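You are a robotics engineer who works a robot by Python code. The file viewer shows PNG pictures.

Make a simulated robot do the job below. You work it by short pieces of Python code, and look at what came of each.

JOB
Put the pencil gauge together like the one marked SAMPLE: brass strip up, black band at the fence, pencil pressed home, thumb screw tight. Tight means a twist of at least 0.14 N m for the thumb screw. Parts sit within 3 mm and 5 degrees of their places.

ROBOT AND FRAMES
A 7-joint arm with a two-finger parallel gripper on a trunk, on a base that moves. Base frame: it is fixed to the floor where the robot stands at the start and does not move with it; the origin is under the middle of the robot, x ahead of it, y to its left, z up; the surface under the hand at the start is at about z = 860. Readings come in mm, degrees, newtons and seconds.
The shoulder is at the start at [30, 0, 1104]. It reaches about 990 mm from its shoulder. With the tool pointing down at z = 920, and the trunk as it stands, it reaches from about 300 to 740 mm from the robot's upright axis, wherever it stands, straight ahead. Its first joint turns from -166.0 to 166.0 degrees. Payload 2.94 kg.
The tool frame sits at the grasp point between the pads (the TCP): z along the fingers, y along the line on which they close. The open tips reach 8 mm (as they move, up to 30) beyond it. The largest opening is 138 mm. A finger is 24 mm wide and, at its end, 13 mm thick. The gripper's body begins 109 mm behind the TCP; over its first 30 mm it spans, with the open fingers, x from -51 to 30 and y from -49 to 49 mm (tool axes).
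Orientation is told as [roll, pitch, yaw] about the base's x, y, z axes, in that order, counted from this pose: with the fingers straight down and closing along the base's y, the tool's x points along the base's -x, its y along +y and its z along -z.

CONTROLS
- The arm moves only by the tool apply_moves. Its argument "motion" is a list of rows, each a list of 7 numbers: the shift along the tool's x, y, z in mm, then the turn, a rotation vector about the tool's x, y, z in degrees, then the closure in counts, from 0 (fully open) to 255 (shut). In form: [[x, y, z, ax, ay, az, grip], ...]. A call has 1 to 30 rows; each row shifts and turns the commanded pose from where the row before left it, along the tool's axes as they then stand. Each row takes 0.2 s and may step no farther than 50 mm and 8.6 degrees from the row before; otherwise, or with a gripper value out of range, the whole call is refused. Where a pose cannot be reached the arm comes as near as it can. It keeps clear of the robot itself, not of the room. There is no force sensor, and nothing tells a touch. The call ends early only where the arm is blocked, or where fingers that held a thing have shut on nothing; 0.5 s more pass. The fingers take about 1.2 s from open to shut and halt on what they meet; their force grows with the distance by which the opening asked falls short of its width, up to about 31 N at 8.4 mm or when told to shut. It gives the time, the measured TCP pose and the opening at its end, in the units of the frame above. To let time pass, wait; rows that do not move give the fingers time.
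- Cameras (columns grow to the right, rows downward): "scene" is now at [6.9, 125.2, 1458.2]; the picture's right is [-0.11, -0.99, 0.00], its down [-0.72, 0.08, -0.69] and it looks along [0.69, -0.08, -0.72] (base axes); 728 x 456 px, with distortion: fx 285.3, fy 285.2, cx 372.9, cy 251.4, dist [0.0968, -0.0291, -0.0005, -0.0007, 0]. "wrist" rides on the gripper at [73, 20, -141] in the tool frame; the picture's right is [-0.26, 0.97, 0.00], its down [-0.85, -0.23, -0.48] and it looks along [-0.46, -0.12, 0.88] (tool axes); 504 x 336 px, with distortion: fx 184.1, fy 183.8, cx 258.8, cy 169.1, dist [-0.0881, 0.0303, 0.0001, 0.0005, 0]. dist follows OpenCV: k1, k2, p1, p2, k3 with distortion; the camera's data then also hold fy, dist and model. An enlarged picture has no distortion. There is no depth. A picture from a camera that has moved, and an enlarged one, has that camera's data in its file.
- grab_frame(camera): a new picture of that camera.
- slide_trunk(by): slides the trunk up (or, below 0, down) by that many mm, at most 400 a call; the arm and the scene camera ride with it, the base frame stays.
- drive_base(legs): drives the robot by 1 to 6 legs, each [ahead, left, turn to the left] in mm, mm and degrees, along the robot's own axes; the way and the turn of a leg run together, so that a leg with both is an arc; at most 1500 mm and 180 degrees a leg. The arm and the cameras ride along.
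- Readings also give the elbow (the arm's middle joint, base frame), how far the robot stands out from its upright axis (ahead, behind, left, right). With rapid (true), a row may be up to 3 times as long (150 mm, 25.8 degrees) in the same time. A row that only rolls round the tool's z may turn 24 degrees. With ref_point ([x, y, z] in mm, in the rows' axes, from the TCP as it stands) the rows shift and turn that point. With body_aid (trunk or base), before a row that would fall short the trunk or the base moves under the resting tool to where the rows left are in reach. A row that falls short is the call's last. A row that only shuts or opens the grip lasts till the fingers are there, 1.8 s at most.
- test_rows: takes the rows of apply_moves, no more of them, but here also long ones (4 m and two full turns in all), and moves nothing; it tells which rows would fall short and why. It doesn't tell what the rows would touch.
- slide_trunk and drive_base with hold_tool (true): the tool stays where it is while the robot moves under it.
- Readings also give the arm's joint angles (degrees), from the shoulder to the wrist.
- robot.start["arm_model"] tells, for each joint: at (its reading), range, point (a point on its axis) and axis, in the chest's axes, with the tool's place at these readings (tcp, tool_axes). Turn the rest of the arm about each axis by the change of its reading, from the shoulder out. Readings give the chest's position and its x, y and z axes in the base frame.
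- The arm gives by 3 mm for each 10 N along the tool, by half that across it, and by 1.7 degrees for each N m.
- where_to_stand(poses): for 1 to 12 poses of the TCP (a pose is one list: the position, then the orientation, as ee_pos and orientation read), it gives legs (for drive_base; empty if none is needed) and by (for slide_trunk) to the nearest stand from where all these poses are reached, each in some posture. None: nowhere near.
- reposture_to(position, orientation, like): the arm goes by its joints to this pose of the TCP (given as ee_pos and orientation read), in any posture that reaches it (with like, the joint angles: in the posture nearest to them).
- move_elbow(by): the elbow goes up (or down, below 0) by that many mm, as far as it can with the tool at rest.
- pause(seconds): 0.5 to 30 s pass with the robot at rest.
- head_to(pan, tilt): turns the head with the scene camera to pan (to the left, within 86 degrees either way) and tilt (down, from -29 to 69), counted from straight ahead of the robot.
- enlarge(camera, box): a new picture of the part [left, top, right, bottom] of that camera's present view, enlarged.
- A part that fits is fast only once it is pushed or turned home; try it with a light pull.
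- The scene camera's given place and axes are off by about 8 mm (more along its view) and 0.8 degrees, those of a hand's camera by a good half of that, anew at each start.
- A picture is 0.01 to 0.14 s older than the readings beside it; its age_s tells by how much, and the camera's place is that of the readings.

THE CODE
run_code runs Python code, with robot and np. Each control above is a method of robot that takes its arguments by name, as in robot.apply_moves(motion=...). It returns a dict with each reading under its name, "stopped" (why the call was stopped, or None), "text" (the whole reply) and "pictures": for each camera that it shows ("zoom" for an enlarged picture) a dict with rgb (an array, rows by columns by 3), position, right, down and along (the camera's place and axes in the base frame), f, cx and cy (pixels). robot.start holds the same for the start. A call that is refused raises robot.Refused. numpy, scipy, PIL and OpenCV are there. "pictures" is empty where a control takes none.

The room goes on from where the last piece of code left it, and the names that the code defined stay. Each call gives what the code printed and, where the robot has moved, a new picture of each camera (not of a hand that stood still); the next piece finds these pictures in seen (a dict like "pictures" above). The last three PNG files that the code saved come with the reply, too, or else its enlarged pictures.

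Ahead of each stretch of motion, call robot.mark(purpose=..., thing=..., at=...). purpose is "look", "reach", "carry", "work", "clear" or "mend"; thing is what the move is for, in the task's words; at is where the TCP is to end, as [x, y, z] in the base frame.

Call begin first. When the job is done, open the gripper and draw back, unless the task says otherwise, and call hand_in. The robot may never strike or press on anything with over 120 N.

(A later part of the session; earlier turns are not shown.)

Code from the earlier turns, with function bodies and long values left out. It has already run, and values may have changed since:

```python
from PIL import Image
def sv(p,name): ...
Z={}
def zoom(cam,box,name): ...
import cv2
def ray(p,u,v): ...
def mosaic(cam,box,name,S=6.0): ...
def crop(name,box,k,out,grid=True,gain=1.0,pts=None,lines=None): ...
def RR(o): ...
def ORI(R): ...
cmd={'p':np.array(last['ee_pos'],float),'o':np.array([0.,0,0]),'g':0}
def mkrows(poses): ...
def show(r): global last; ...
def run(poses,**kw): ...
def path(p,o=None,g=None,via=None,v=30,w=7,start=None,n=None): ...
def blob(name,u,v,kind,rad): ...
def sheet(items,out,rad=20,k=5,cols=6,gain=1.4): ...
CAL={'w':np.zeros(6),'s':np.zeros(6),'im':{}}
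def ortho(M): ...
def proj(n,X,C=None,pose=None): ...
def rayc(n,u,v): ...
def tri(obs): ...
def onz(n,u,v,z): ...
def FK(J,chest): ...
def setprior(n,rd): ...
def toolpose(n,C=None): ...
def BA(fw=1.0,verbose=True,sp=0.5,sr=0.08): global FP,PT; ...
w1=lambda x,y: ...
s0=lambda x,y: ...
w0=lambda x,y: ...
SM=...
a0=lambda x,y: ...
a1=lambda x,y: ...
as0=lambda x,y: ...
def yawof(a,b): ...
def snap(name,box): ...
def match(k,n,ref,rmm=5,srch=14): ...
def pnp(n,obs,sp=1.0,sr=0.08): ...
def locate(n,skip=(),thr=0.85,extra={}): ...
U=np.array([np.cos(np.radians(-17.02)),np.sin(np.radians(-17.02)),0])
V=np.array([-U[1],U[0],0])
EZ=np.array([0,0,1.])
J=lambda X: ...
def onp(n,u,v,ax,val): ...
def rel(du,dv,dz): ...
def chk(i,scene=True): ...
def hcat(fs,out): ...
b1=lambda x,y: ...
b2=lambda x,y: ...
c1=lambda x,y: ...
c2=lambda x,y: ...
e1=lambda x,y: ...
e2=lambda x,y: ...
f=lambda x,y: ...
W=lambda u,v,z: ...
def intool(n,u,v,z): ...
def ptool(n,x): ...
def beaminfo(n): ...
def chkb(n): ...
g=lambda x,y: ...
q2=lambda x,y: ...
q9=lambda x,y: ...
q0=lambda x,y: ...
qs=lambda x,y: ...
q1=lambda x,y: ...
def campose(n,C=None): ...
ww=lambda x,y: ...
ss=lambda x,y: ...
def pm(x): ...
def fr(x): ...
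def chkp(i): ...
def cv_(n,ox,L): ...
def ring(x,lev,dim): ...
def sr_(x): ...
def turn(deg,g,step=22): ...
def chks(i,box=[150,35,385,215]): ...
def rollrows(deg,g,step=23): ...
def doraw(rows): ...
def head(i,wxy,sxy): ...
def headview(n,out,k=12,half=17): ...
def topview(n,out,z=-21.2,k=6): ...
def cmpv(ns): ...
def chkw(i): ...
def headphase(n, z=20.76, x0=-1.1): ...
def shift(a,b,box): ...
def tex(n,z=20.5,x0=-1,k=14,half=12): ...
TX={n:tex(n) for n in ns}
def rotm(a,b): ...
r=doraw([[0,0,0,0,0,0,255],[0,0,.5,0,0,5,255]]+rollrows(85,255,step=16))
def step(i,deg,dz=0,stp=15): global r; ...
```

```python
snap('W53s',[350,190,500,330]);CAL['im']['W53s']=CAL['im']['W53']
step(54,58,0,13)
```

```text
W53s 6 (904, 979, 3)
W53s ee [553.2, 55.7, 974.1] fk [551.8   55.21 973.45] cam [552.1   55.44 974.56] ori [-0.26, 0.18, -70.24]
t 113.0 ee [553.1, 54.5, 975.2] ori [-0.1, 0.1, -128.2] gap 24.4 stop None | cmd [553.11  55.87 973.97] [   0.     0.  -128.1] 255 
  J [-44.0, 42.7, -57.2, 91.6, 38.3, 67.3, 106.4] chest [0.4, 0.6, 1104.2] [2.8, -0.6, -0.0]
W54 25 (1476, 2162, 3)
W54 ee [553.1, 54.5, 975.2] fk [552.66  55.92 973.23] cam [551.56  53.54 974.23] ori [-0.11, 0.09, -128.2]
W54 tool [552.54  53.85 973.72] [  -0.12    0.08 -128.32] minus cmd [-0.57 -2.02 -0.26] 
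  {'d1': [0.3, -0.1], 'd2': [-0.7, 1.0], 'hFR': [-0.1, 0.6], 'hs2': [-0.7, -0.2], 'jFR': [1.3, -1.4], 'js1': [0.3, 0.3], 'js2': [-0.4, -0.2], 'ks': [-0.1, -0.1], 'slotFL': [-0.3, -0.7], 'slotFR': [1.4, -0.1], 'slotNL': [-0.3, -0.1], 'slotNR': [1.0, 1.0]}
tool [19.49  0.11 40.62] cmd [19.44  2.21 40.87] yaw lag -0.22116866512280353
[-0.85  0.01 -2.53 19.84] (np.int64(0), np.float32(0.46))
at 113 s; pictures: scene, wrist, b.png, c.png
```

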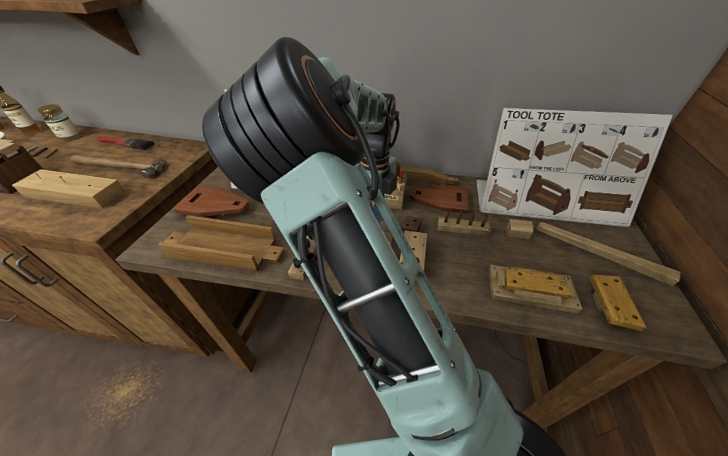

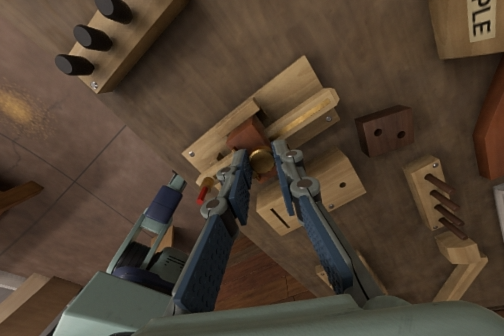

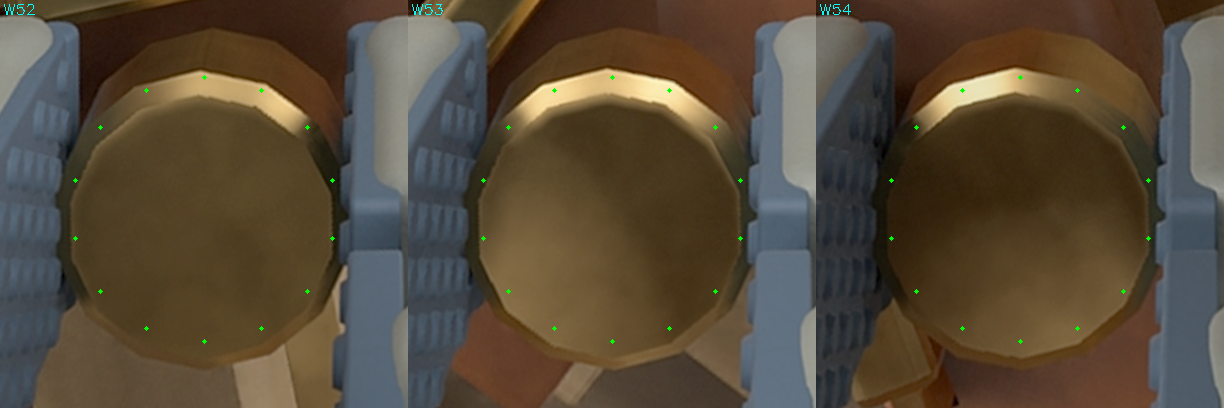

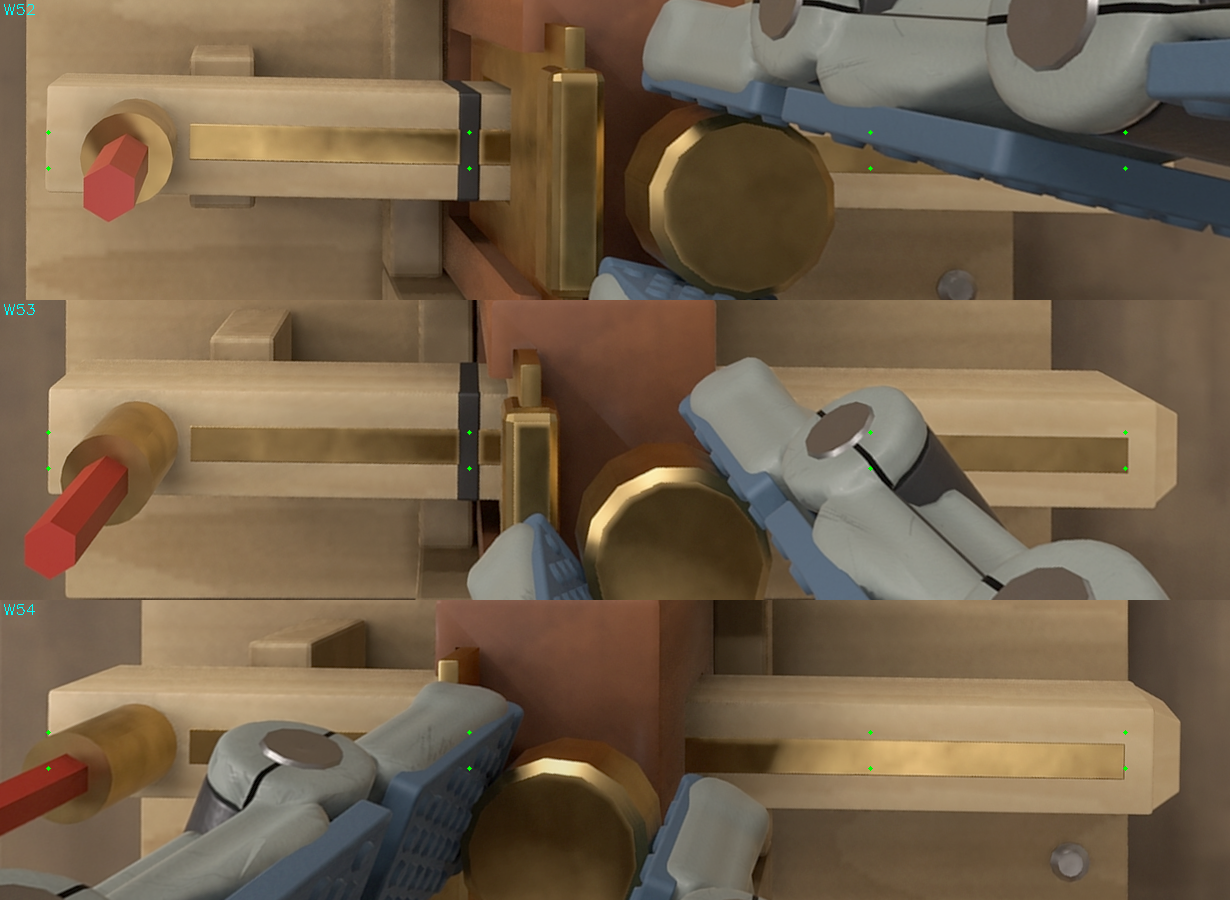

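```python
step(55,45,0,11)
```

```text
t 115.0 ee [553.4, 54.1, 975.2] ori [0.0, -0.1, -173.1] gap 24.4 stop None | cmd [553.11  55.87 973.97] [   0.     0.  -173.1] 255 
  J [-47.9, 48.0, -66.1, 91.3, 45.7, 71.6, 146.6] chest [1.4, -0.5, 1103.0] [2.8, -0.6, -0.0]
W55 25 (1476, 2162, 3)
W55 ee [553.4, 54.1, 975.2] fk [554.65  53.87 973.54] cam [552.51  53.51 973.62] ori [-0.01, -0.09, -173.12]
W55 tool [552.67  53.65 973.76] [  -0.04   -0.1  -173.14] minus cmd [-0.44 -2.22 -0.21] 
  {'d1': [-0.0, 0.2], 'hFR': [-0.1, 0.6], 'hs1': [-0.0, 0.2], 'hs2': [-0.2, -0.3], 'js2': [-0.1, -0.4], 'ks': [-0.1, -0.1], 'slotFL': [0.1, -0.1], 'slotFR': [0.7, -0.4], 'slotNL': [-0.8, 1.2], 'slotNR': [0.9, -0.5]}
tool [19.67 -0.04 40.66] cmd [19.44  2.21 40.87] yaw lag -0.0391546283514117
[-0.9  -0.01 -1.44 19.96] (np.int64(0), np.float32(0.5))
at 115 s; pictures: scene, wrist, b.png, c.png
```

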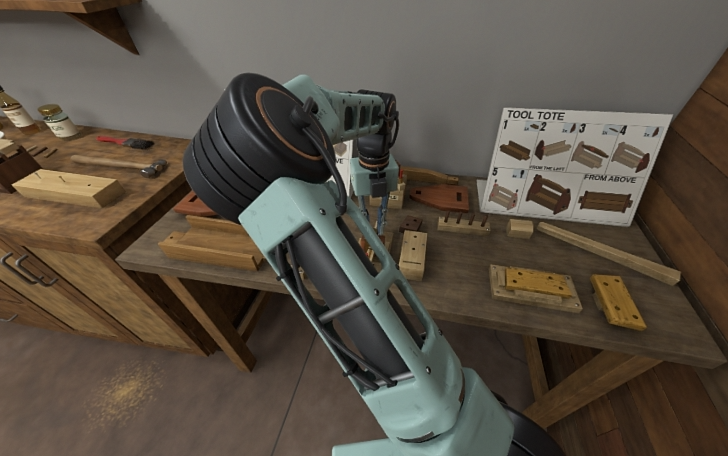

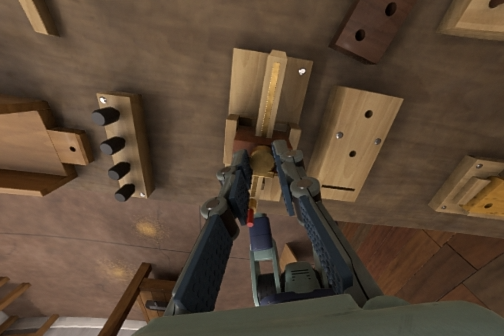

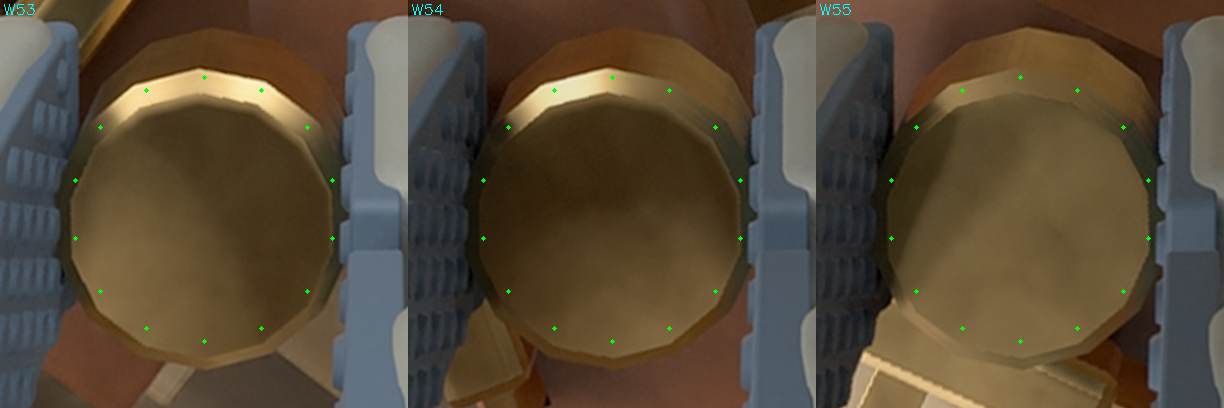

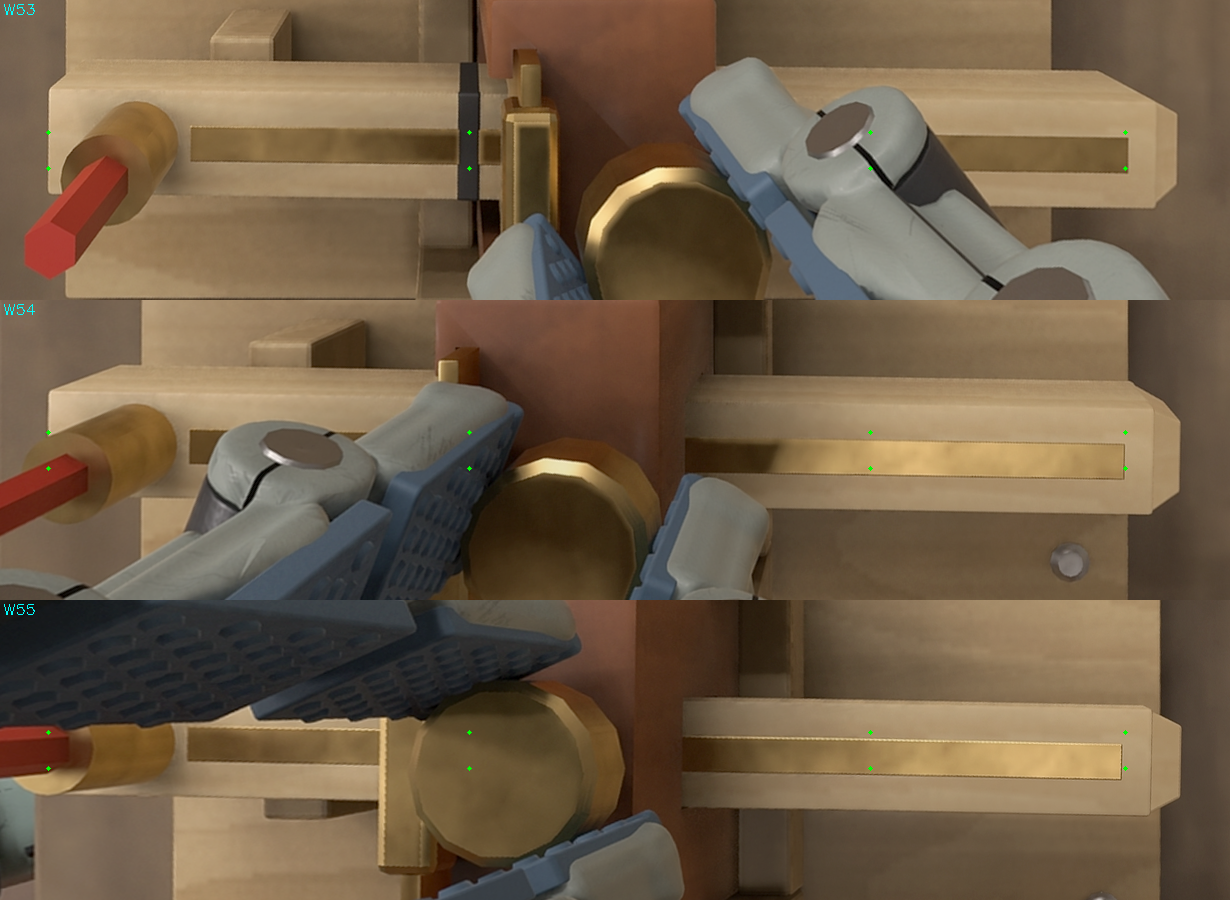

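```python
Xs=tri(SM['screwtop'])[0]
im=Z['W53s']['rgb'];crop('W53s',[0,0,im.shape[1],im.shape[0]],1.2,'a.png',gain=1.5,pts=proj('W53s',[Xs,PT['tip'],PT['ss1'],PT['l1'],PT['l2'],PT['l3'],PT['l4']]))
crop('W1',[85,1170,385,1385],4,'b.png',gain=1.7)
crop('S27',[325,105,390,230],8,'c.png',gain=1.3)
```

```text
at 115 s; pictures: a.png, b.png, c.png
```

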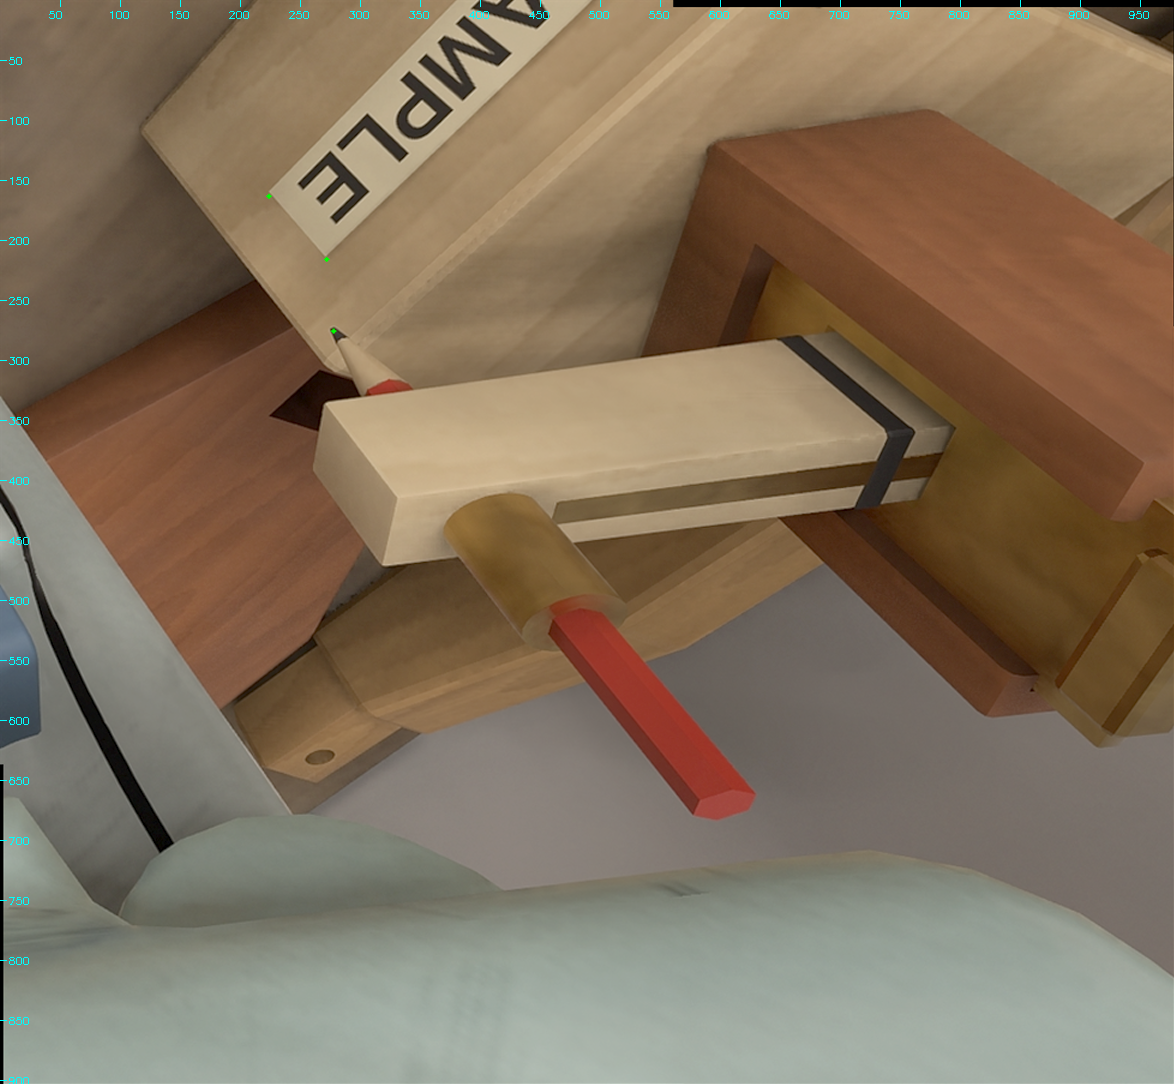

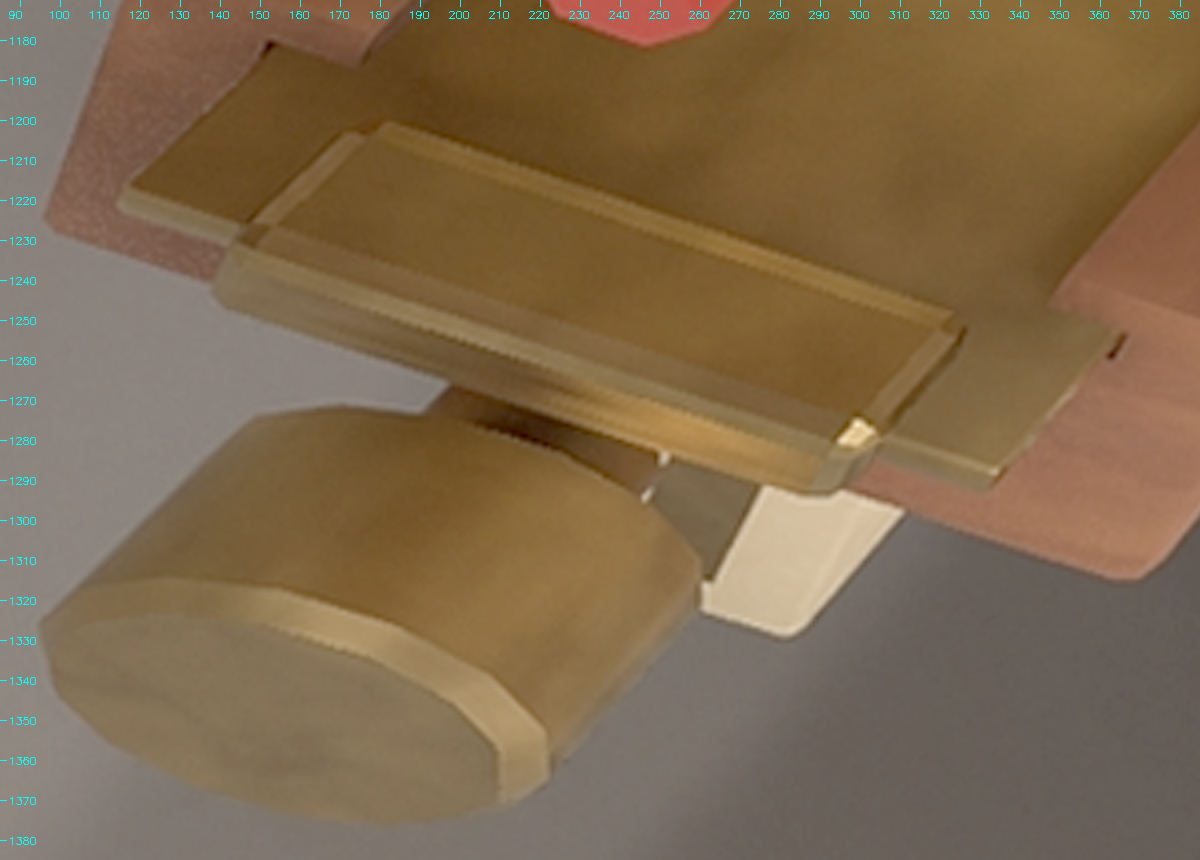

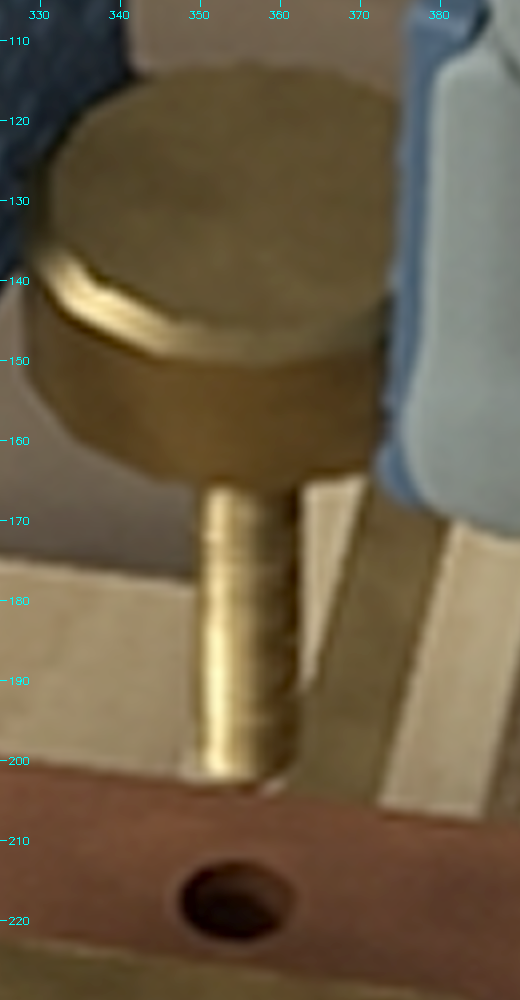

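```python
a=tri([('W1',152,1180.7),('W0',1082,1092),('S0',675.8,113)]);b=tri([('W1',367,1253.7),('W0',1171.3,1061),('S0',599,130)]);h=tri([('W1',154.3,1349.5),s0(488,118),w0(602,1100)])
print(a,b,h,'head above fence',h[0][2]-(a[0][2]+b[0][2])/2)
for n,tot in (('W34',0),('W35',308),('W36',308),('W37',642),('W38',642),('W41',972),('W42',972),('W48',1309),('W49',1309),('W55',1634)):
    x=headphase(n,z=20.3,x0=-.7);tp,R=toolpose(n);print(n,tot,x,J(tp+R@[x[0],x[1],x[3]]))
```

```text
(array([807.23, -51.57, 991.22]), array([0.1 , 0.11, 0.05])) (array([796.24,  -8.76, 990.41]), array([0.41, 0.66, 0.58])) (array([ 819.71,  -24.34, 1011.23]), array([0.01, 0.14, 0.13])) head above fence 20.41928567872901
W34 0 [-0.38 -0.05 -0.18 21.73] [18.49  0.96 25.66]
W35 308 [-0.36 -0.08 -0.25 21.76] [19.3   0.18 24.02]
W36 308 [-1.    0.18 -0.11 19.91] [19.26  0.46 24.18]
W37 642 [-0.66 -0.07 -0.39 20.06] [19.47  0.28 23.02]
W38 642 [-0.45 -0.33  0.24 20.34] [19.15  0.39 23.44]
W41 972 [-0.31 -0.01 -0.03 20.56] [19.51  0.53 21.97]
W42 972 [-0.95  0.16  0.55 19.46] [19.37  0.39 22.47]
W48 1309 [-0.73 -0.01 -0.1  18.97] [18.51  0.01 21.51]
W49 1309 [-1.16  0.19  0.38 20.04] [19.02  0.16 21.53]
W55 1634 [-0.9  -0.01 -1.44 19.96] [18.8  -0.4  20.71]
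at 115 s; pictures: none, as the robot has not moved
```

```python
r=doraw([[0,0,0,0,0,0,186]]);chkw(56);cmpv(['W54','W55','W56']);x=headphase('W56');tp,R=toolpose('W56');print(x,J(tp+R@[x[0],x[1],x[3]]))
```

```text
t 116.3 ee [553.5, 54.2, 975.2] ori [0.0, -0.1, -173.1] gap 37.3 stop None | cmd [553.11  55.87 973.97] [   0.     0.  -173.1] 186 
  J [-47.9, 48.0, -66.1, 91.3, 45.7, 71.6, 146.6] chest [1.2, -0.5, 1103.0] [2.8, -0.6, -0.0]
W56 25 (1476, 2162, 3)
W56 ee [553.5, 54.2, 975.2] fk [554.45  53.87 973.54] cam [552.51  53.6  973.62] ori [-0.01, -0.09, -173.12]
W56 tool [552.77  53.66 974.32] [  -0.05   -0.09 -173.11] minus cmd [-0.34 -2.22  0.34] 
  {'d1': [-0.0, 0.1], 'hFR': [-0.0, 0.8], 'hs1': [-0.1, 0.4], 'hs2': [-0.3, -0.1], 'js2': [-0.2, -0.3], 'ks': [-0.2, -0.1], 'slotFR': [0.7, -0.3], 'slotNR': [0.7, -0.3]}
tool [19.77 -0.01 41.21] cmd [19.44  2.21 40.87] yaw lag -0.01128833646217231
[-0.8   0.02 -2.1  20.62] [19.   -0.35 20.59]
at 116 s; pictures: scene, wrist, b.png, c.png
```

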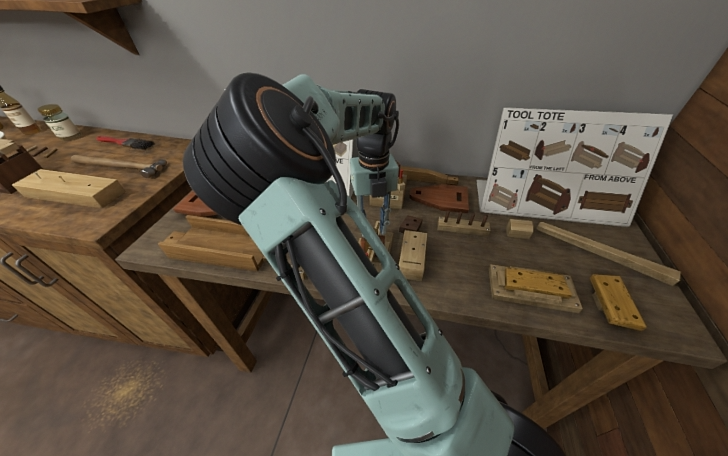

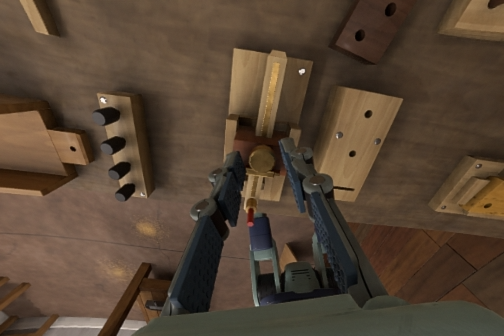

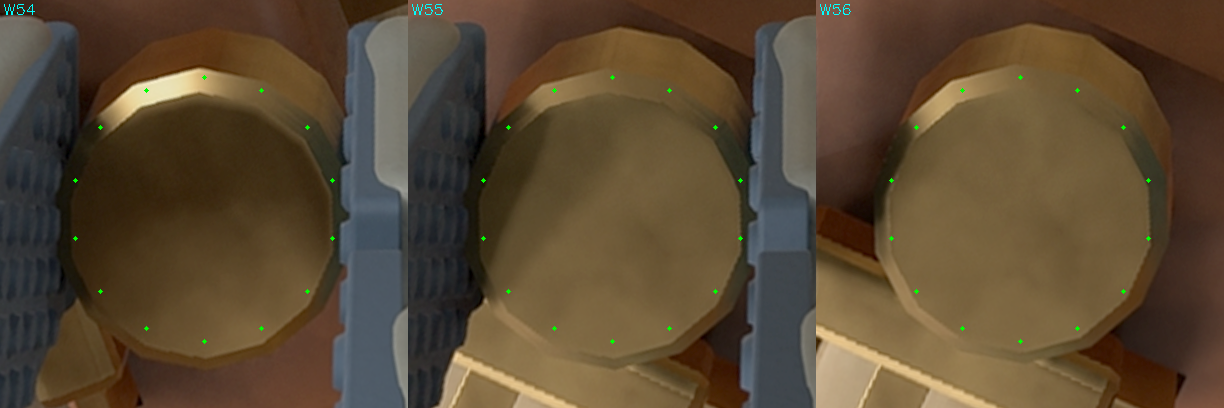

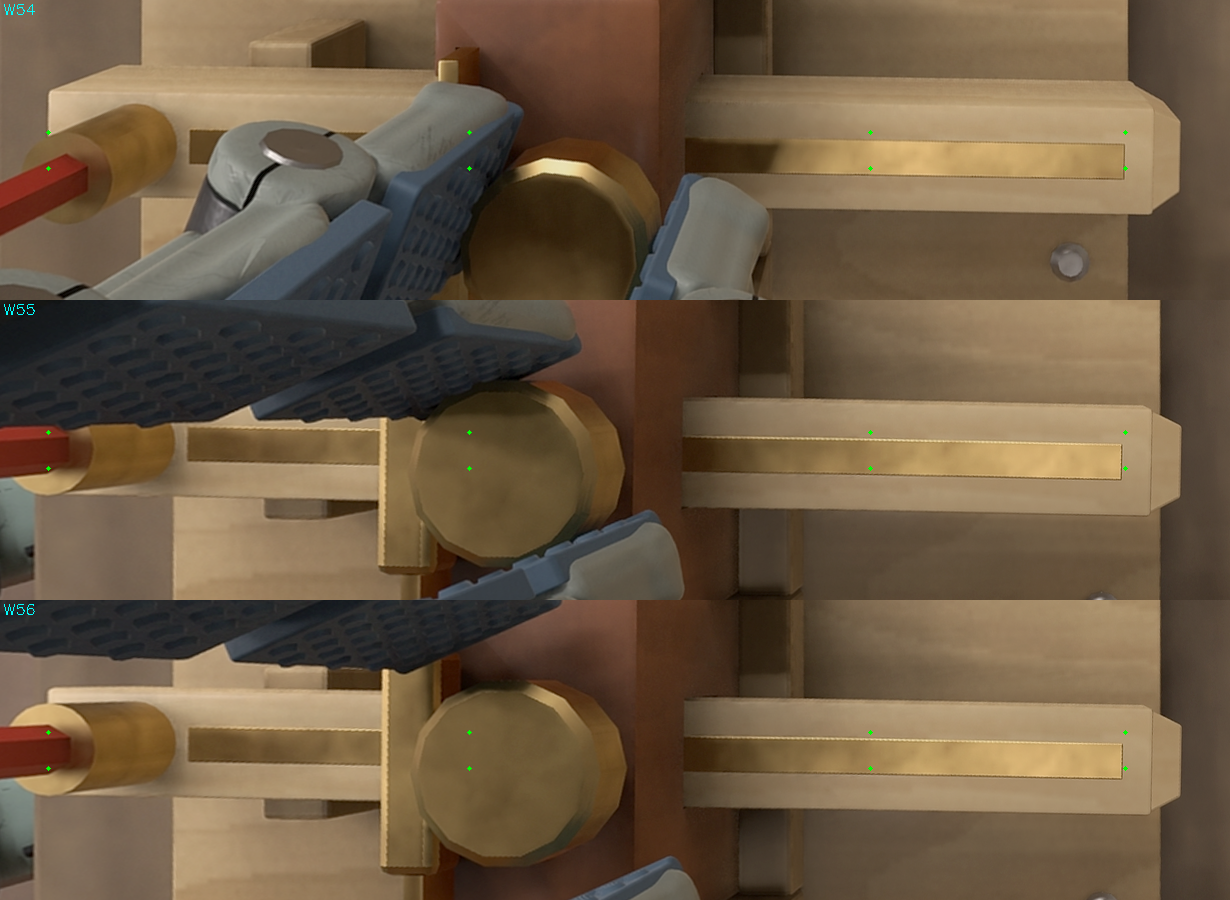

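```python
d=RR(cmd['o']).T@(-.6*U+.1*V+.2*EZ)
r=doraw([[*map(float,d),0,0,-6,186]]+rollrows(-330.2,186));chks(57);x=headphase('W57');tp,R=toolpose('W57');print(x,J(tp+R@[x[0],x[1],x[3]]))
h=shift('S49','S57',(330,90,380,126));f0=shift('S49','S57',(290,145,410,190));print(h,f0,(h[1]-f0[1])/1.65);TX['W57']=tex('W57');print(rotm('W49','W57'))
```

```text
t 120.2 ee [552.6, 56.1, 974.6] ori [0.0, 0.1, 163.2] gap 37.3 stop None | cmd [552.56  56.15 974.17] [  0.    0.  163.1] 186 
  J [-1.2, 30.0, 6.8, 91.6, -4.1, 58.6, -154.0] chest [1.3, -0.4, 1103.5] [2.8, -0.6, -0.0]
W57 16 (1144, 1528, 3)
W57 ee [552.6, 56.1, 974.6] fk [553.71  55.63 973.22] cam [552.8   55.62 974.77] ori [0.03, 0.09, 163.19]
W57 tool [552.18  55.32 973.69] [ -0.05   0.01 163.24] minus cmd [-0.39 -0.83 -0.48] 
  {'hs1': [-0.2, -0.0], 'jFR': [0.3, 0.8], 'js1': [-0.8, 0.3], 'js2': [0.0, -0.2], 'slotFL': [-0.1, -0.1], 'slotFR': [-0.0, -0.4], 'slotNL': [0.3, 0.3], 'slotNR': [0.2, -0.5]}
tool [18.71  1.41 40.59] cmd [18.84  2.31 41.07] 
 rel hole [[ -1.06   1.31  18.63]
 [ -0.85   1.23 -22.07]]
S57 1 (453, 730, 3)
[-0.87  0.15  0.08 22.03] [17.85  1.27 18.56]
[1.63 3.46 0.91] [1.87 1.69 0.93] 1.0742734237150713
(np.int64(8), np.float32(0.24))
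at 120 s; pictures: scene, wrist, a.png
```

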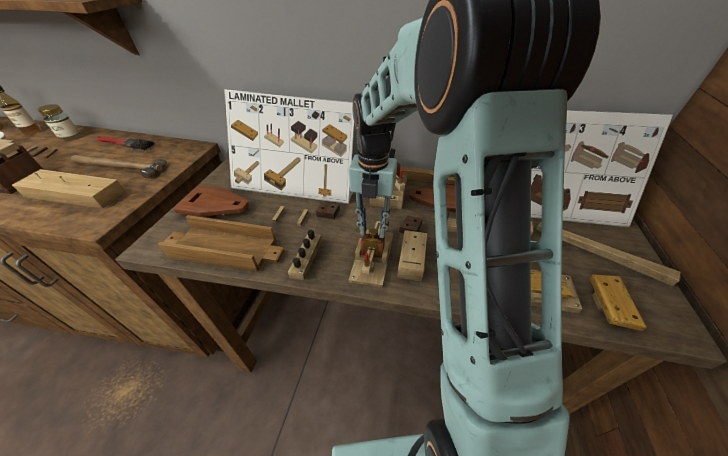

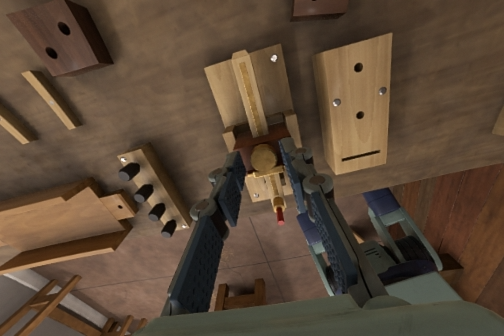

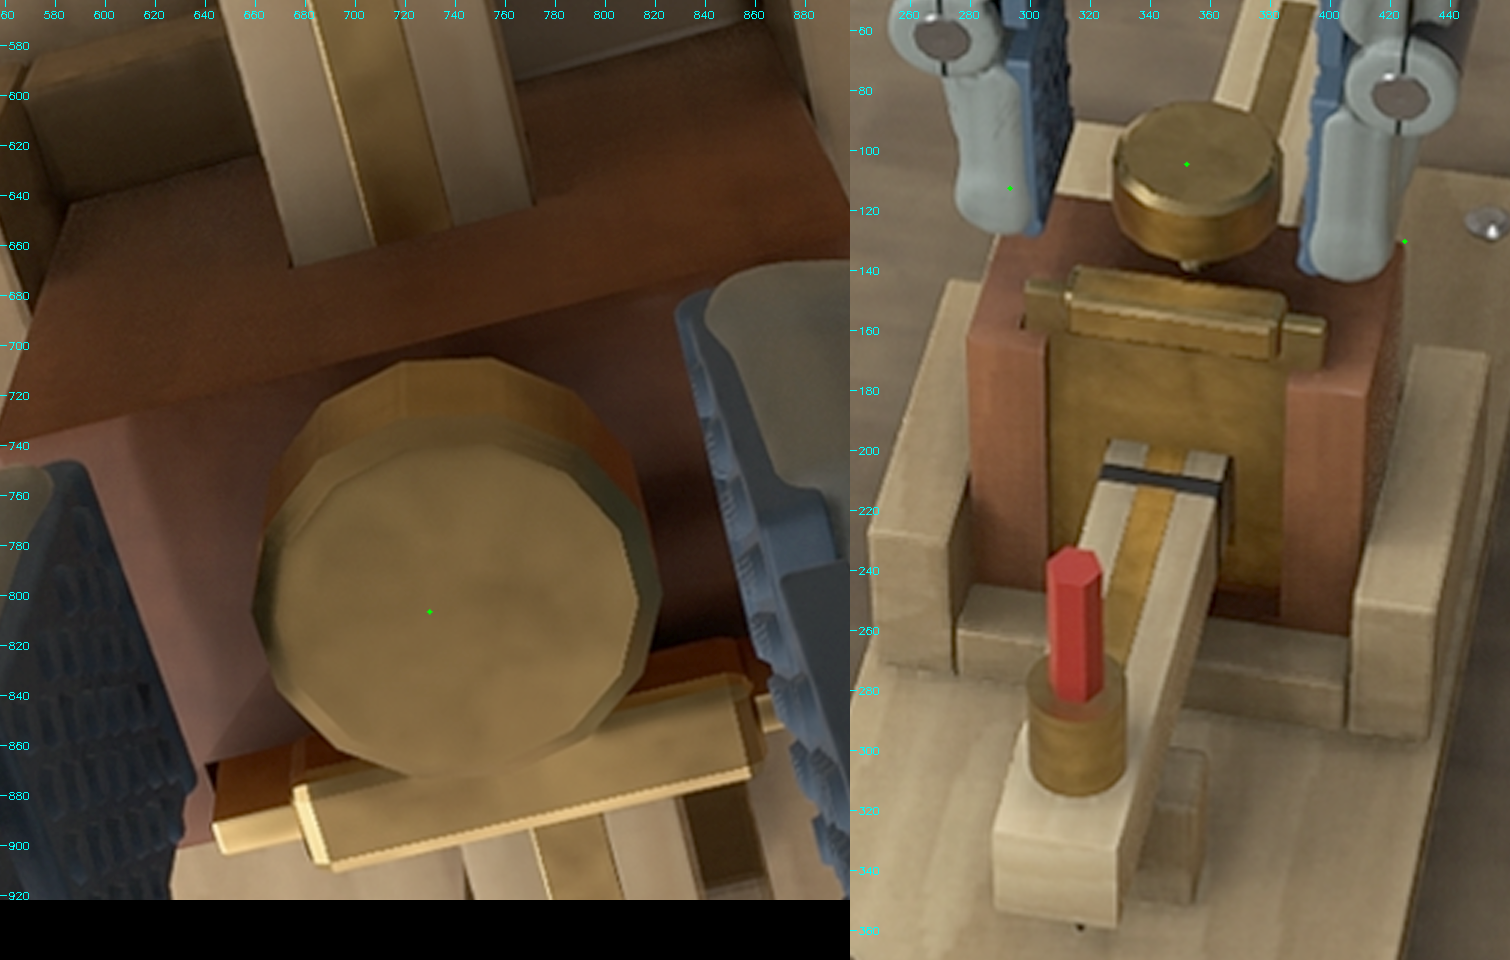

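```python
head(57,(458,600),(1198,158))
d=RR(cmd['o']).T@(.3*U-.7*V+.8*EZ)
r=doraw([[*map(float,d),0,0,0,200],[0,0,0,0,0,0,255],[0,0,.4,0,0,5,255]]+rollrows(85,255,step=15));chkw(58);cmpv(['W56','W57','W58']);TX['W58']=tex('W58');print(headphase('W58'))
```

```text
head [18.87 -0.31 19.18] above fence 19.439836435440952 [0.19 0.19] in tool [ 0.15  1.73 21.41]
t 123.1 ee [551.6, 54.9, 975.1] ori [0.1, 0.1, 73.1] gap 24.8 stop None | cmd [552.65  55.39 974.57] [ 0.   0.  73.1] 255 
  J [-15.0, 30.3, -12.3, 91.5, 7.1, 59.1, -72.4] chest [-1.2, -0.1, 1103.8] [2.8, -0.6, -0.0]
W58 25 (1476, 2162, 3)
W58 ee [551.6, 54.9, 975.1] fk [550.77  54.58 974.42] cam [550.83  53.16 974.51] ori [0.08, 0.13, 73.05]
W58 tool [551.38  53.57 974.51] [ 0.05  0.13 73.52] minus cmd [-1.26 -1.82 -0.06] 
  {'d1': [0.2, -0.0], 'd2': [-0.2, -0.0], 'hFL': [-0.5, 0.9], 'hs1': [0.5, 0.5], 'jFR': [0.9, -0.3], 'js2': [0.6, 0.3], 'ks': [-0.2, -0.1], 'slotFL': [-0.2, -0.5], 'slotNL': [-0.3, -0.4], 'ss1': [-0.4, -0.0]}
tool [18.46 -0.49 41.41] cmd [19.14  1.61 41.47] yaw lag 0.4242485693630442
[-1.06 -0.01 -0.5  20.76]
at 123 s; pictures: scene, wrist, b.png, c.png
```

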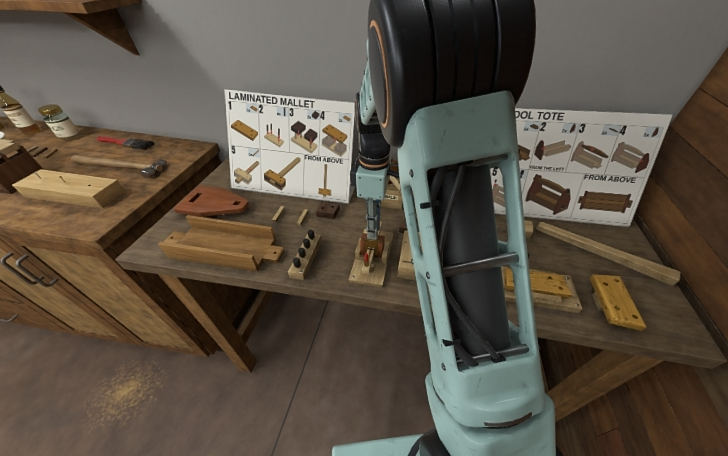

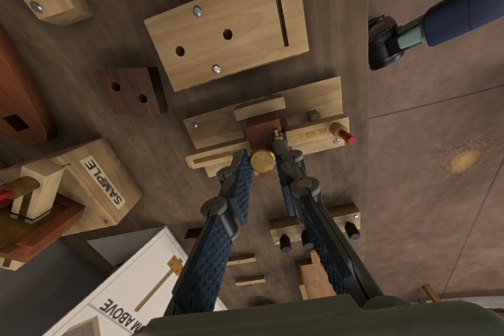

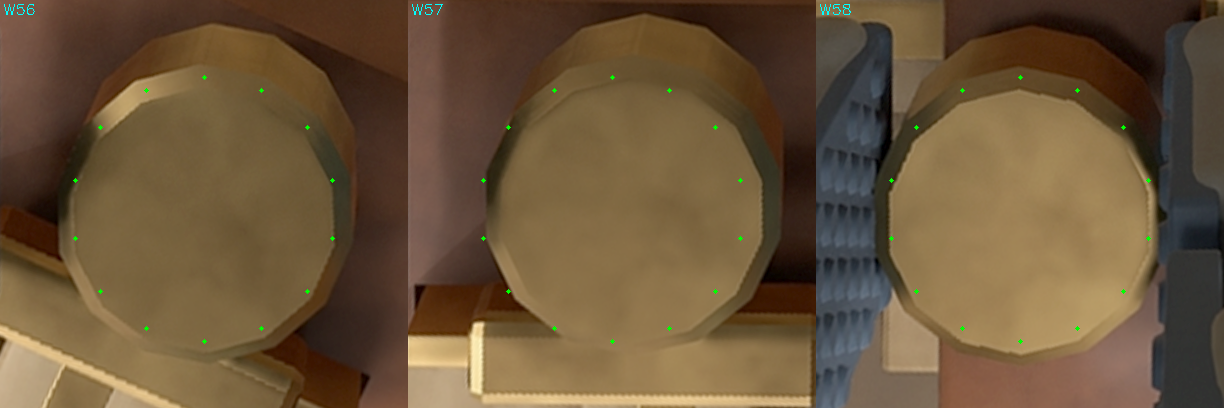

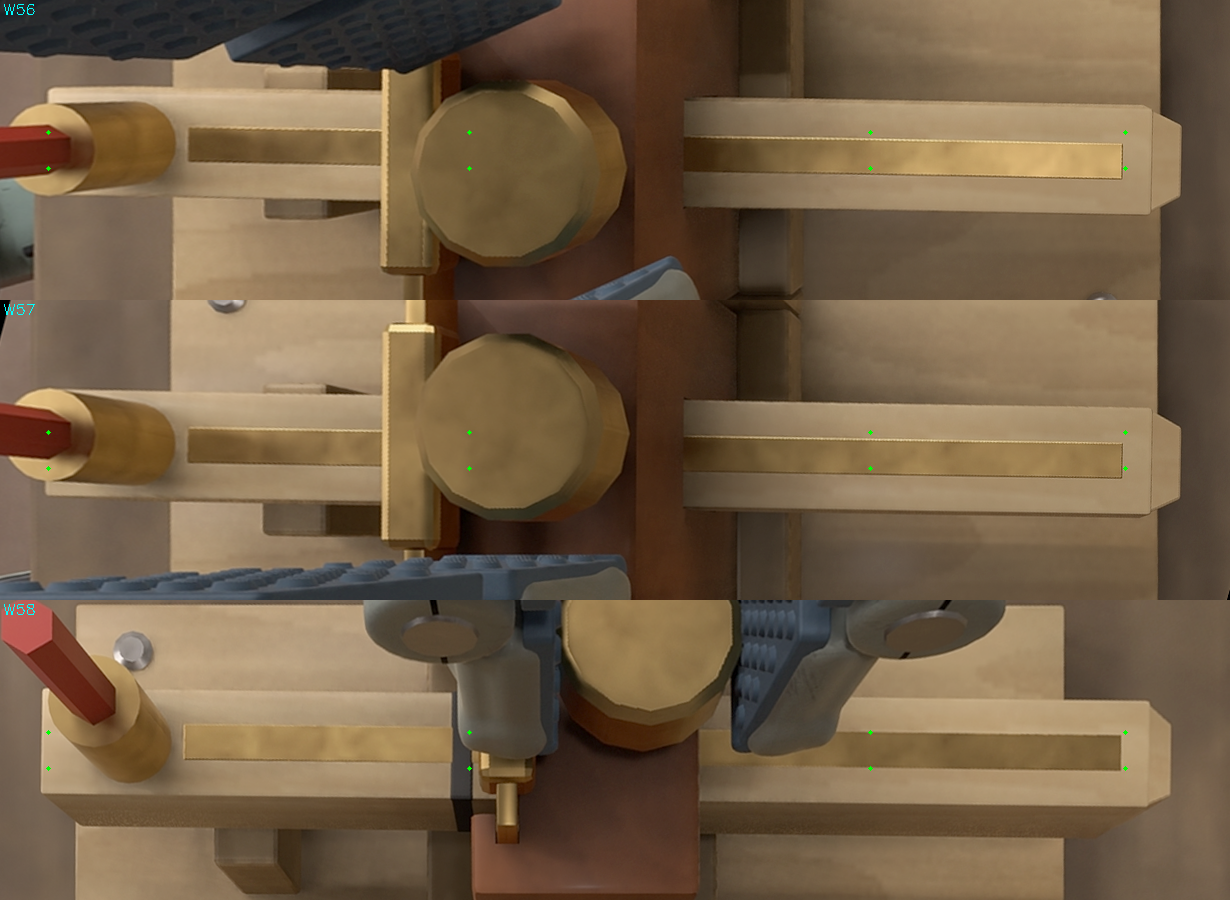

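```python
def step(i,deg,dz=0,stp=15,ref='W58'):
    global r
    r=doraw(([[0,0,dz,0,0,5,255]]+rollrows(deg-5,255,step=stp)) if dz else rollrows(deg,255,step=stp));n='W%d'%i
    chkw(i);cmpv(['W%d'%(i-2),'W%d'%(i-1),n]);TX[n]=tex(n);print(headphase(n),rotm(ref,n))
step(59,112,.5,17)
```

```text
t 125.2 ee [552.5, 54.8, 974.8] ori [0.1, -0.1, -39.2] gap 24.8 stop None | cmd [552.65  55.39 974.07] [  0.    0.  -38.9] 255 
  J [-32.4, 34.6, -37.3, 91.6, 23.0, 61.5, 27.9] chest [-1.1, -0.2, 1103.8] [2.8, -0.6, -0.0]
W59 25 (1476, 2162, 3)
W59 ee [552.5, 54.8, 974.8] fk [551.91  54.59 974.27] cam [553.44  53.63 974.54] ori [0.05, -0.13, -39.1]
W59 tool [552.52  53.43 973.86] [  0.1   -0.12 -38.27] minus cmd [-0.13 -1.96 -0.21] 
  {'d1': [0.3, 0.5], 'd2': [0.8, 0.0], 'hs2': [-0.4, -0.7], 'jFR': [-0.2, -0.8], 'js1': [-0.5, -0.0], 'js2': [0.0, -0.9], 'slotFL': [-0.1, -1.0], 'slotFR': [0.7, 0.5], 'slotNL': [1.3, 0.5], 'slotNR': [-0.5, 0.3], 'ss1': [-0.3, 1.0]}
tool [19.59 -0.29 40.76] cmd [19.14  1.61 40.97] yaw lag 0.6290638249201379
[ 1.13  0.04 -7.24 20.45] (np.int64(-58), np.float32(0.23))
at 125 s; pictures: scene, wrist, b.png, c.png
```

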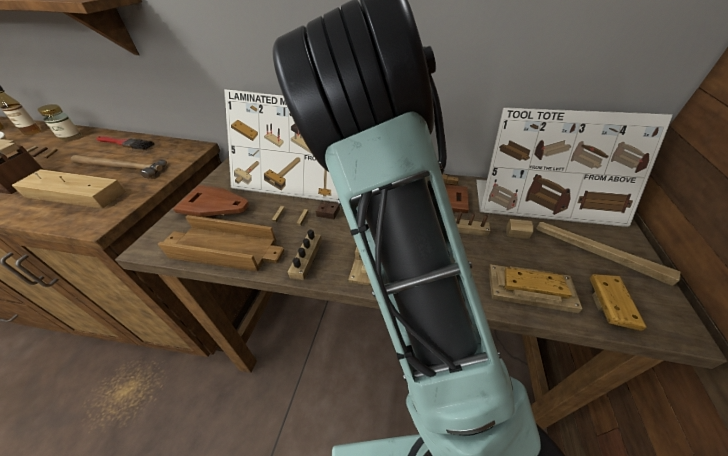

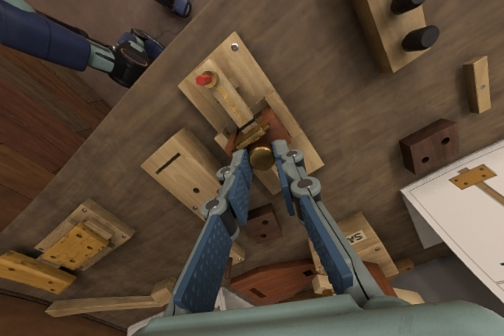

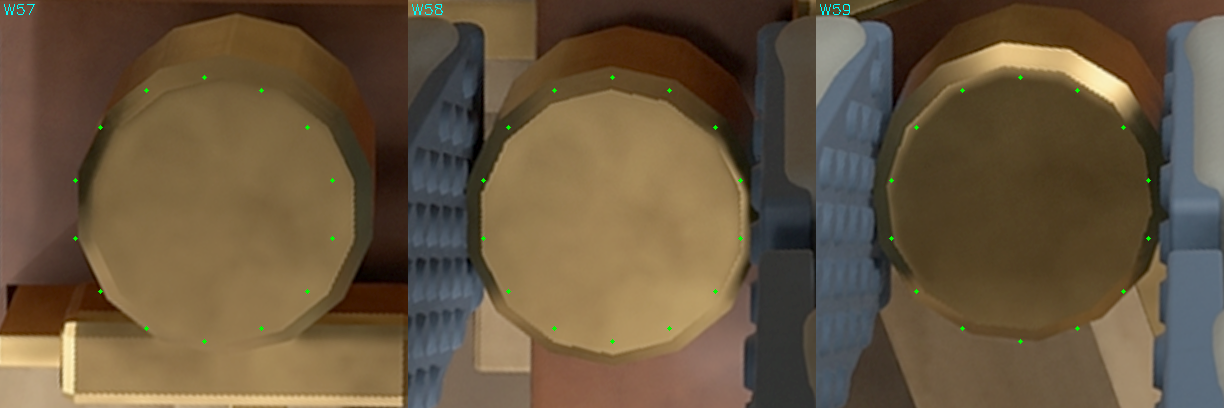

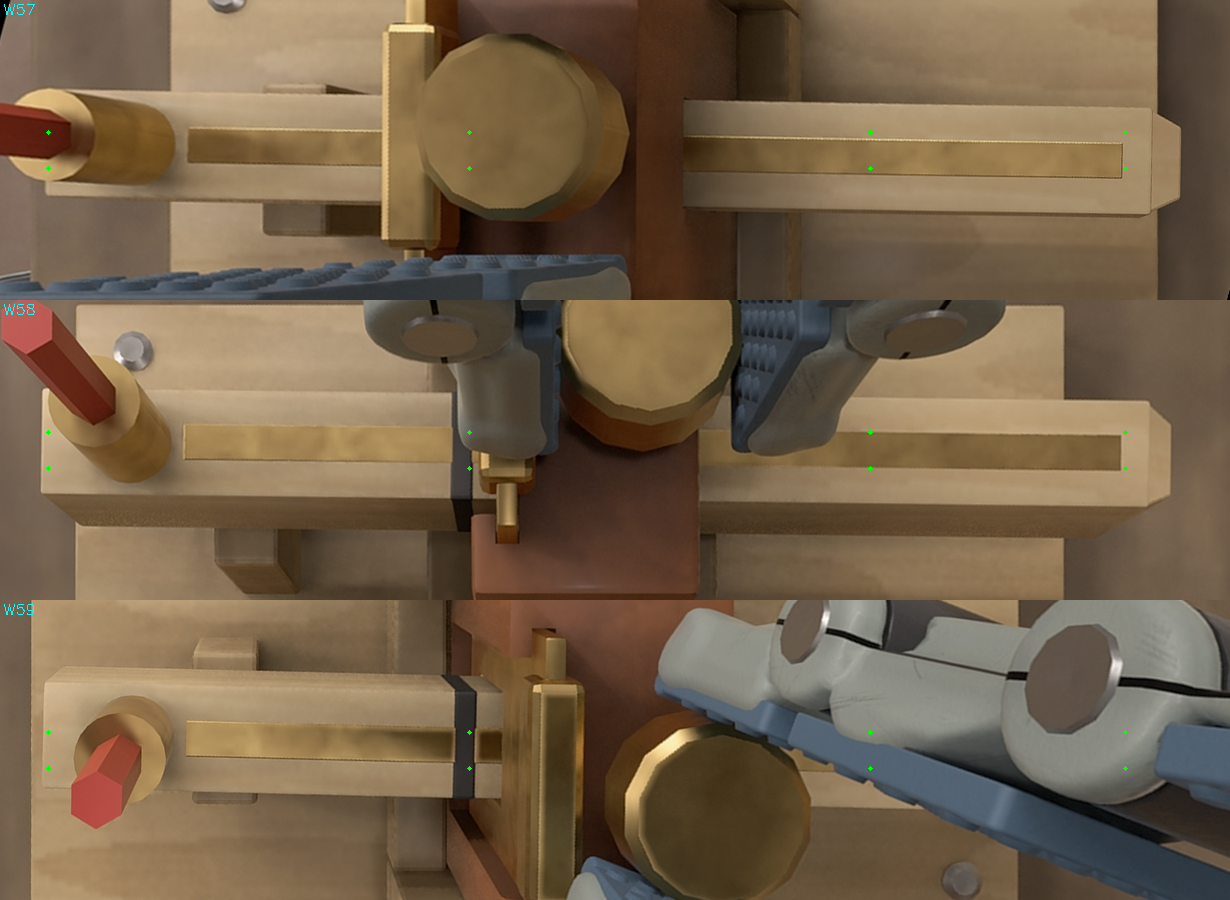

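```python
def tex2(n,x,k=14,half=10):
    g_=np.arange(-half*k,half*k)/k;Y,X=np.meshgrid(g_,-g_);P_=np.stack([X+x[0],Y+x[1],np.full_like(X,x[3])],-1)
    uv=ptool(n,P_.reshape(-1,3)).reshape(*X.shape,2).astype(np.float32);im=np.log(cv2.remap(Z[n]['rgb'].astype(np.float32).sum(2),uv[...,0],uv[...,1],cv2.INTER_LINEAR)+5)
    m=(np.hypot(X,Y)<8.5).astype(np.float32);bl=lambda s:cv2.GaussianBlur(im*m,(0,0),s)/np.maximum(cv2.GaussianBlur(m,(0,0),s),1e-3)
    return (bl(4)-bl(30))*m
HP={n:headphase(n,x0=x0) for n,x0 in(('W58',-1),('W59',1))}
for n in HP: TX[n]=tex2(n,HP[n])
print(HP,rotm('W58','W59'))
Image.fromarray(np.hstack([np.clip(128+TX[n]/TX[n].std()*35,0,255).astype(np.uint8) for n in HP])).save('a.png')
```

```text
{'W58': array([-1.06, -0.01, -0.5 , 20.76]), 'W59': array([ 1.13,  0.04, -7.24, 20.45])} (np.int64(32), np.float32(0.7))
at 125 s; pictures: a.png
```

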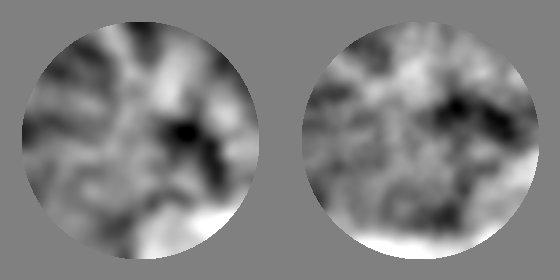

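```python
r=doraw(rollrows(18,255,step=6));chkw(60);HP['W60']=headphase('W60',x0=1);TX['W60']=tex2('W60',HP['W60']);print(HP['W60'],rotm('W59','W60'),rotm('W58','W60'));cmpv(['W58','W59','W60'])
```

```text
t 126.2 ee [551.3, 54.3, 974.1] ori [-0.2, 0.0, -56.4] gap 24.8 stop None | cmd [552.65  55.39 974.07] [  0.    0.  -56.9] 255 
  J [-34.7, 35.8, -40.8, 91.4, 25.3, 62.6, 43.7] chest [-0.9, 0.1, 1103.8] [2.8, -0.6, -0.0]
W60 25 (1476, 2162, 3)
W60 ee [551.3, 54.3, 974.1] fk [551.18  55.39 974.09] cam [552.53  53.35 974.41] ori [-0.26, -0.01, -56.4]
W60 tool [552.23  54.13 973.94] [ -0.27  -0.03 -55.98] minus cmd [-0.41 -1.26 -0.14] 
  {'d1': [-0.2, 0.5], 'd2': [0.4, -0.2], 'hFR': [1.3, -0.3], 'js1': [-0.1, 0.3], 'slotFL': [-0.6, -1.5], 'slotFR': [0.0, 0.1], 'slotNL': [1.1, 0.0], 'slotNR': [-0.9, 0.3]}
tool [19.11  0.29 40.84] cmd [19.14  1.61 40.97] yaw lag 0.9237004637867869
[ 0.53  0.07  0.82 20.1 ] (np.int64(17), np.float32(0.31)) (np.int64(50), np.float32(0.26))
at 126 s; pictures: scene, wrist, b.png, c.png
```

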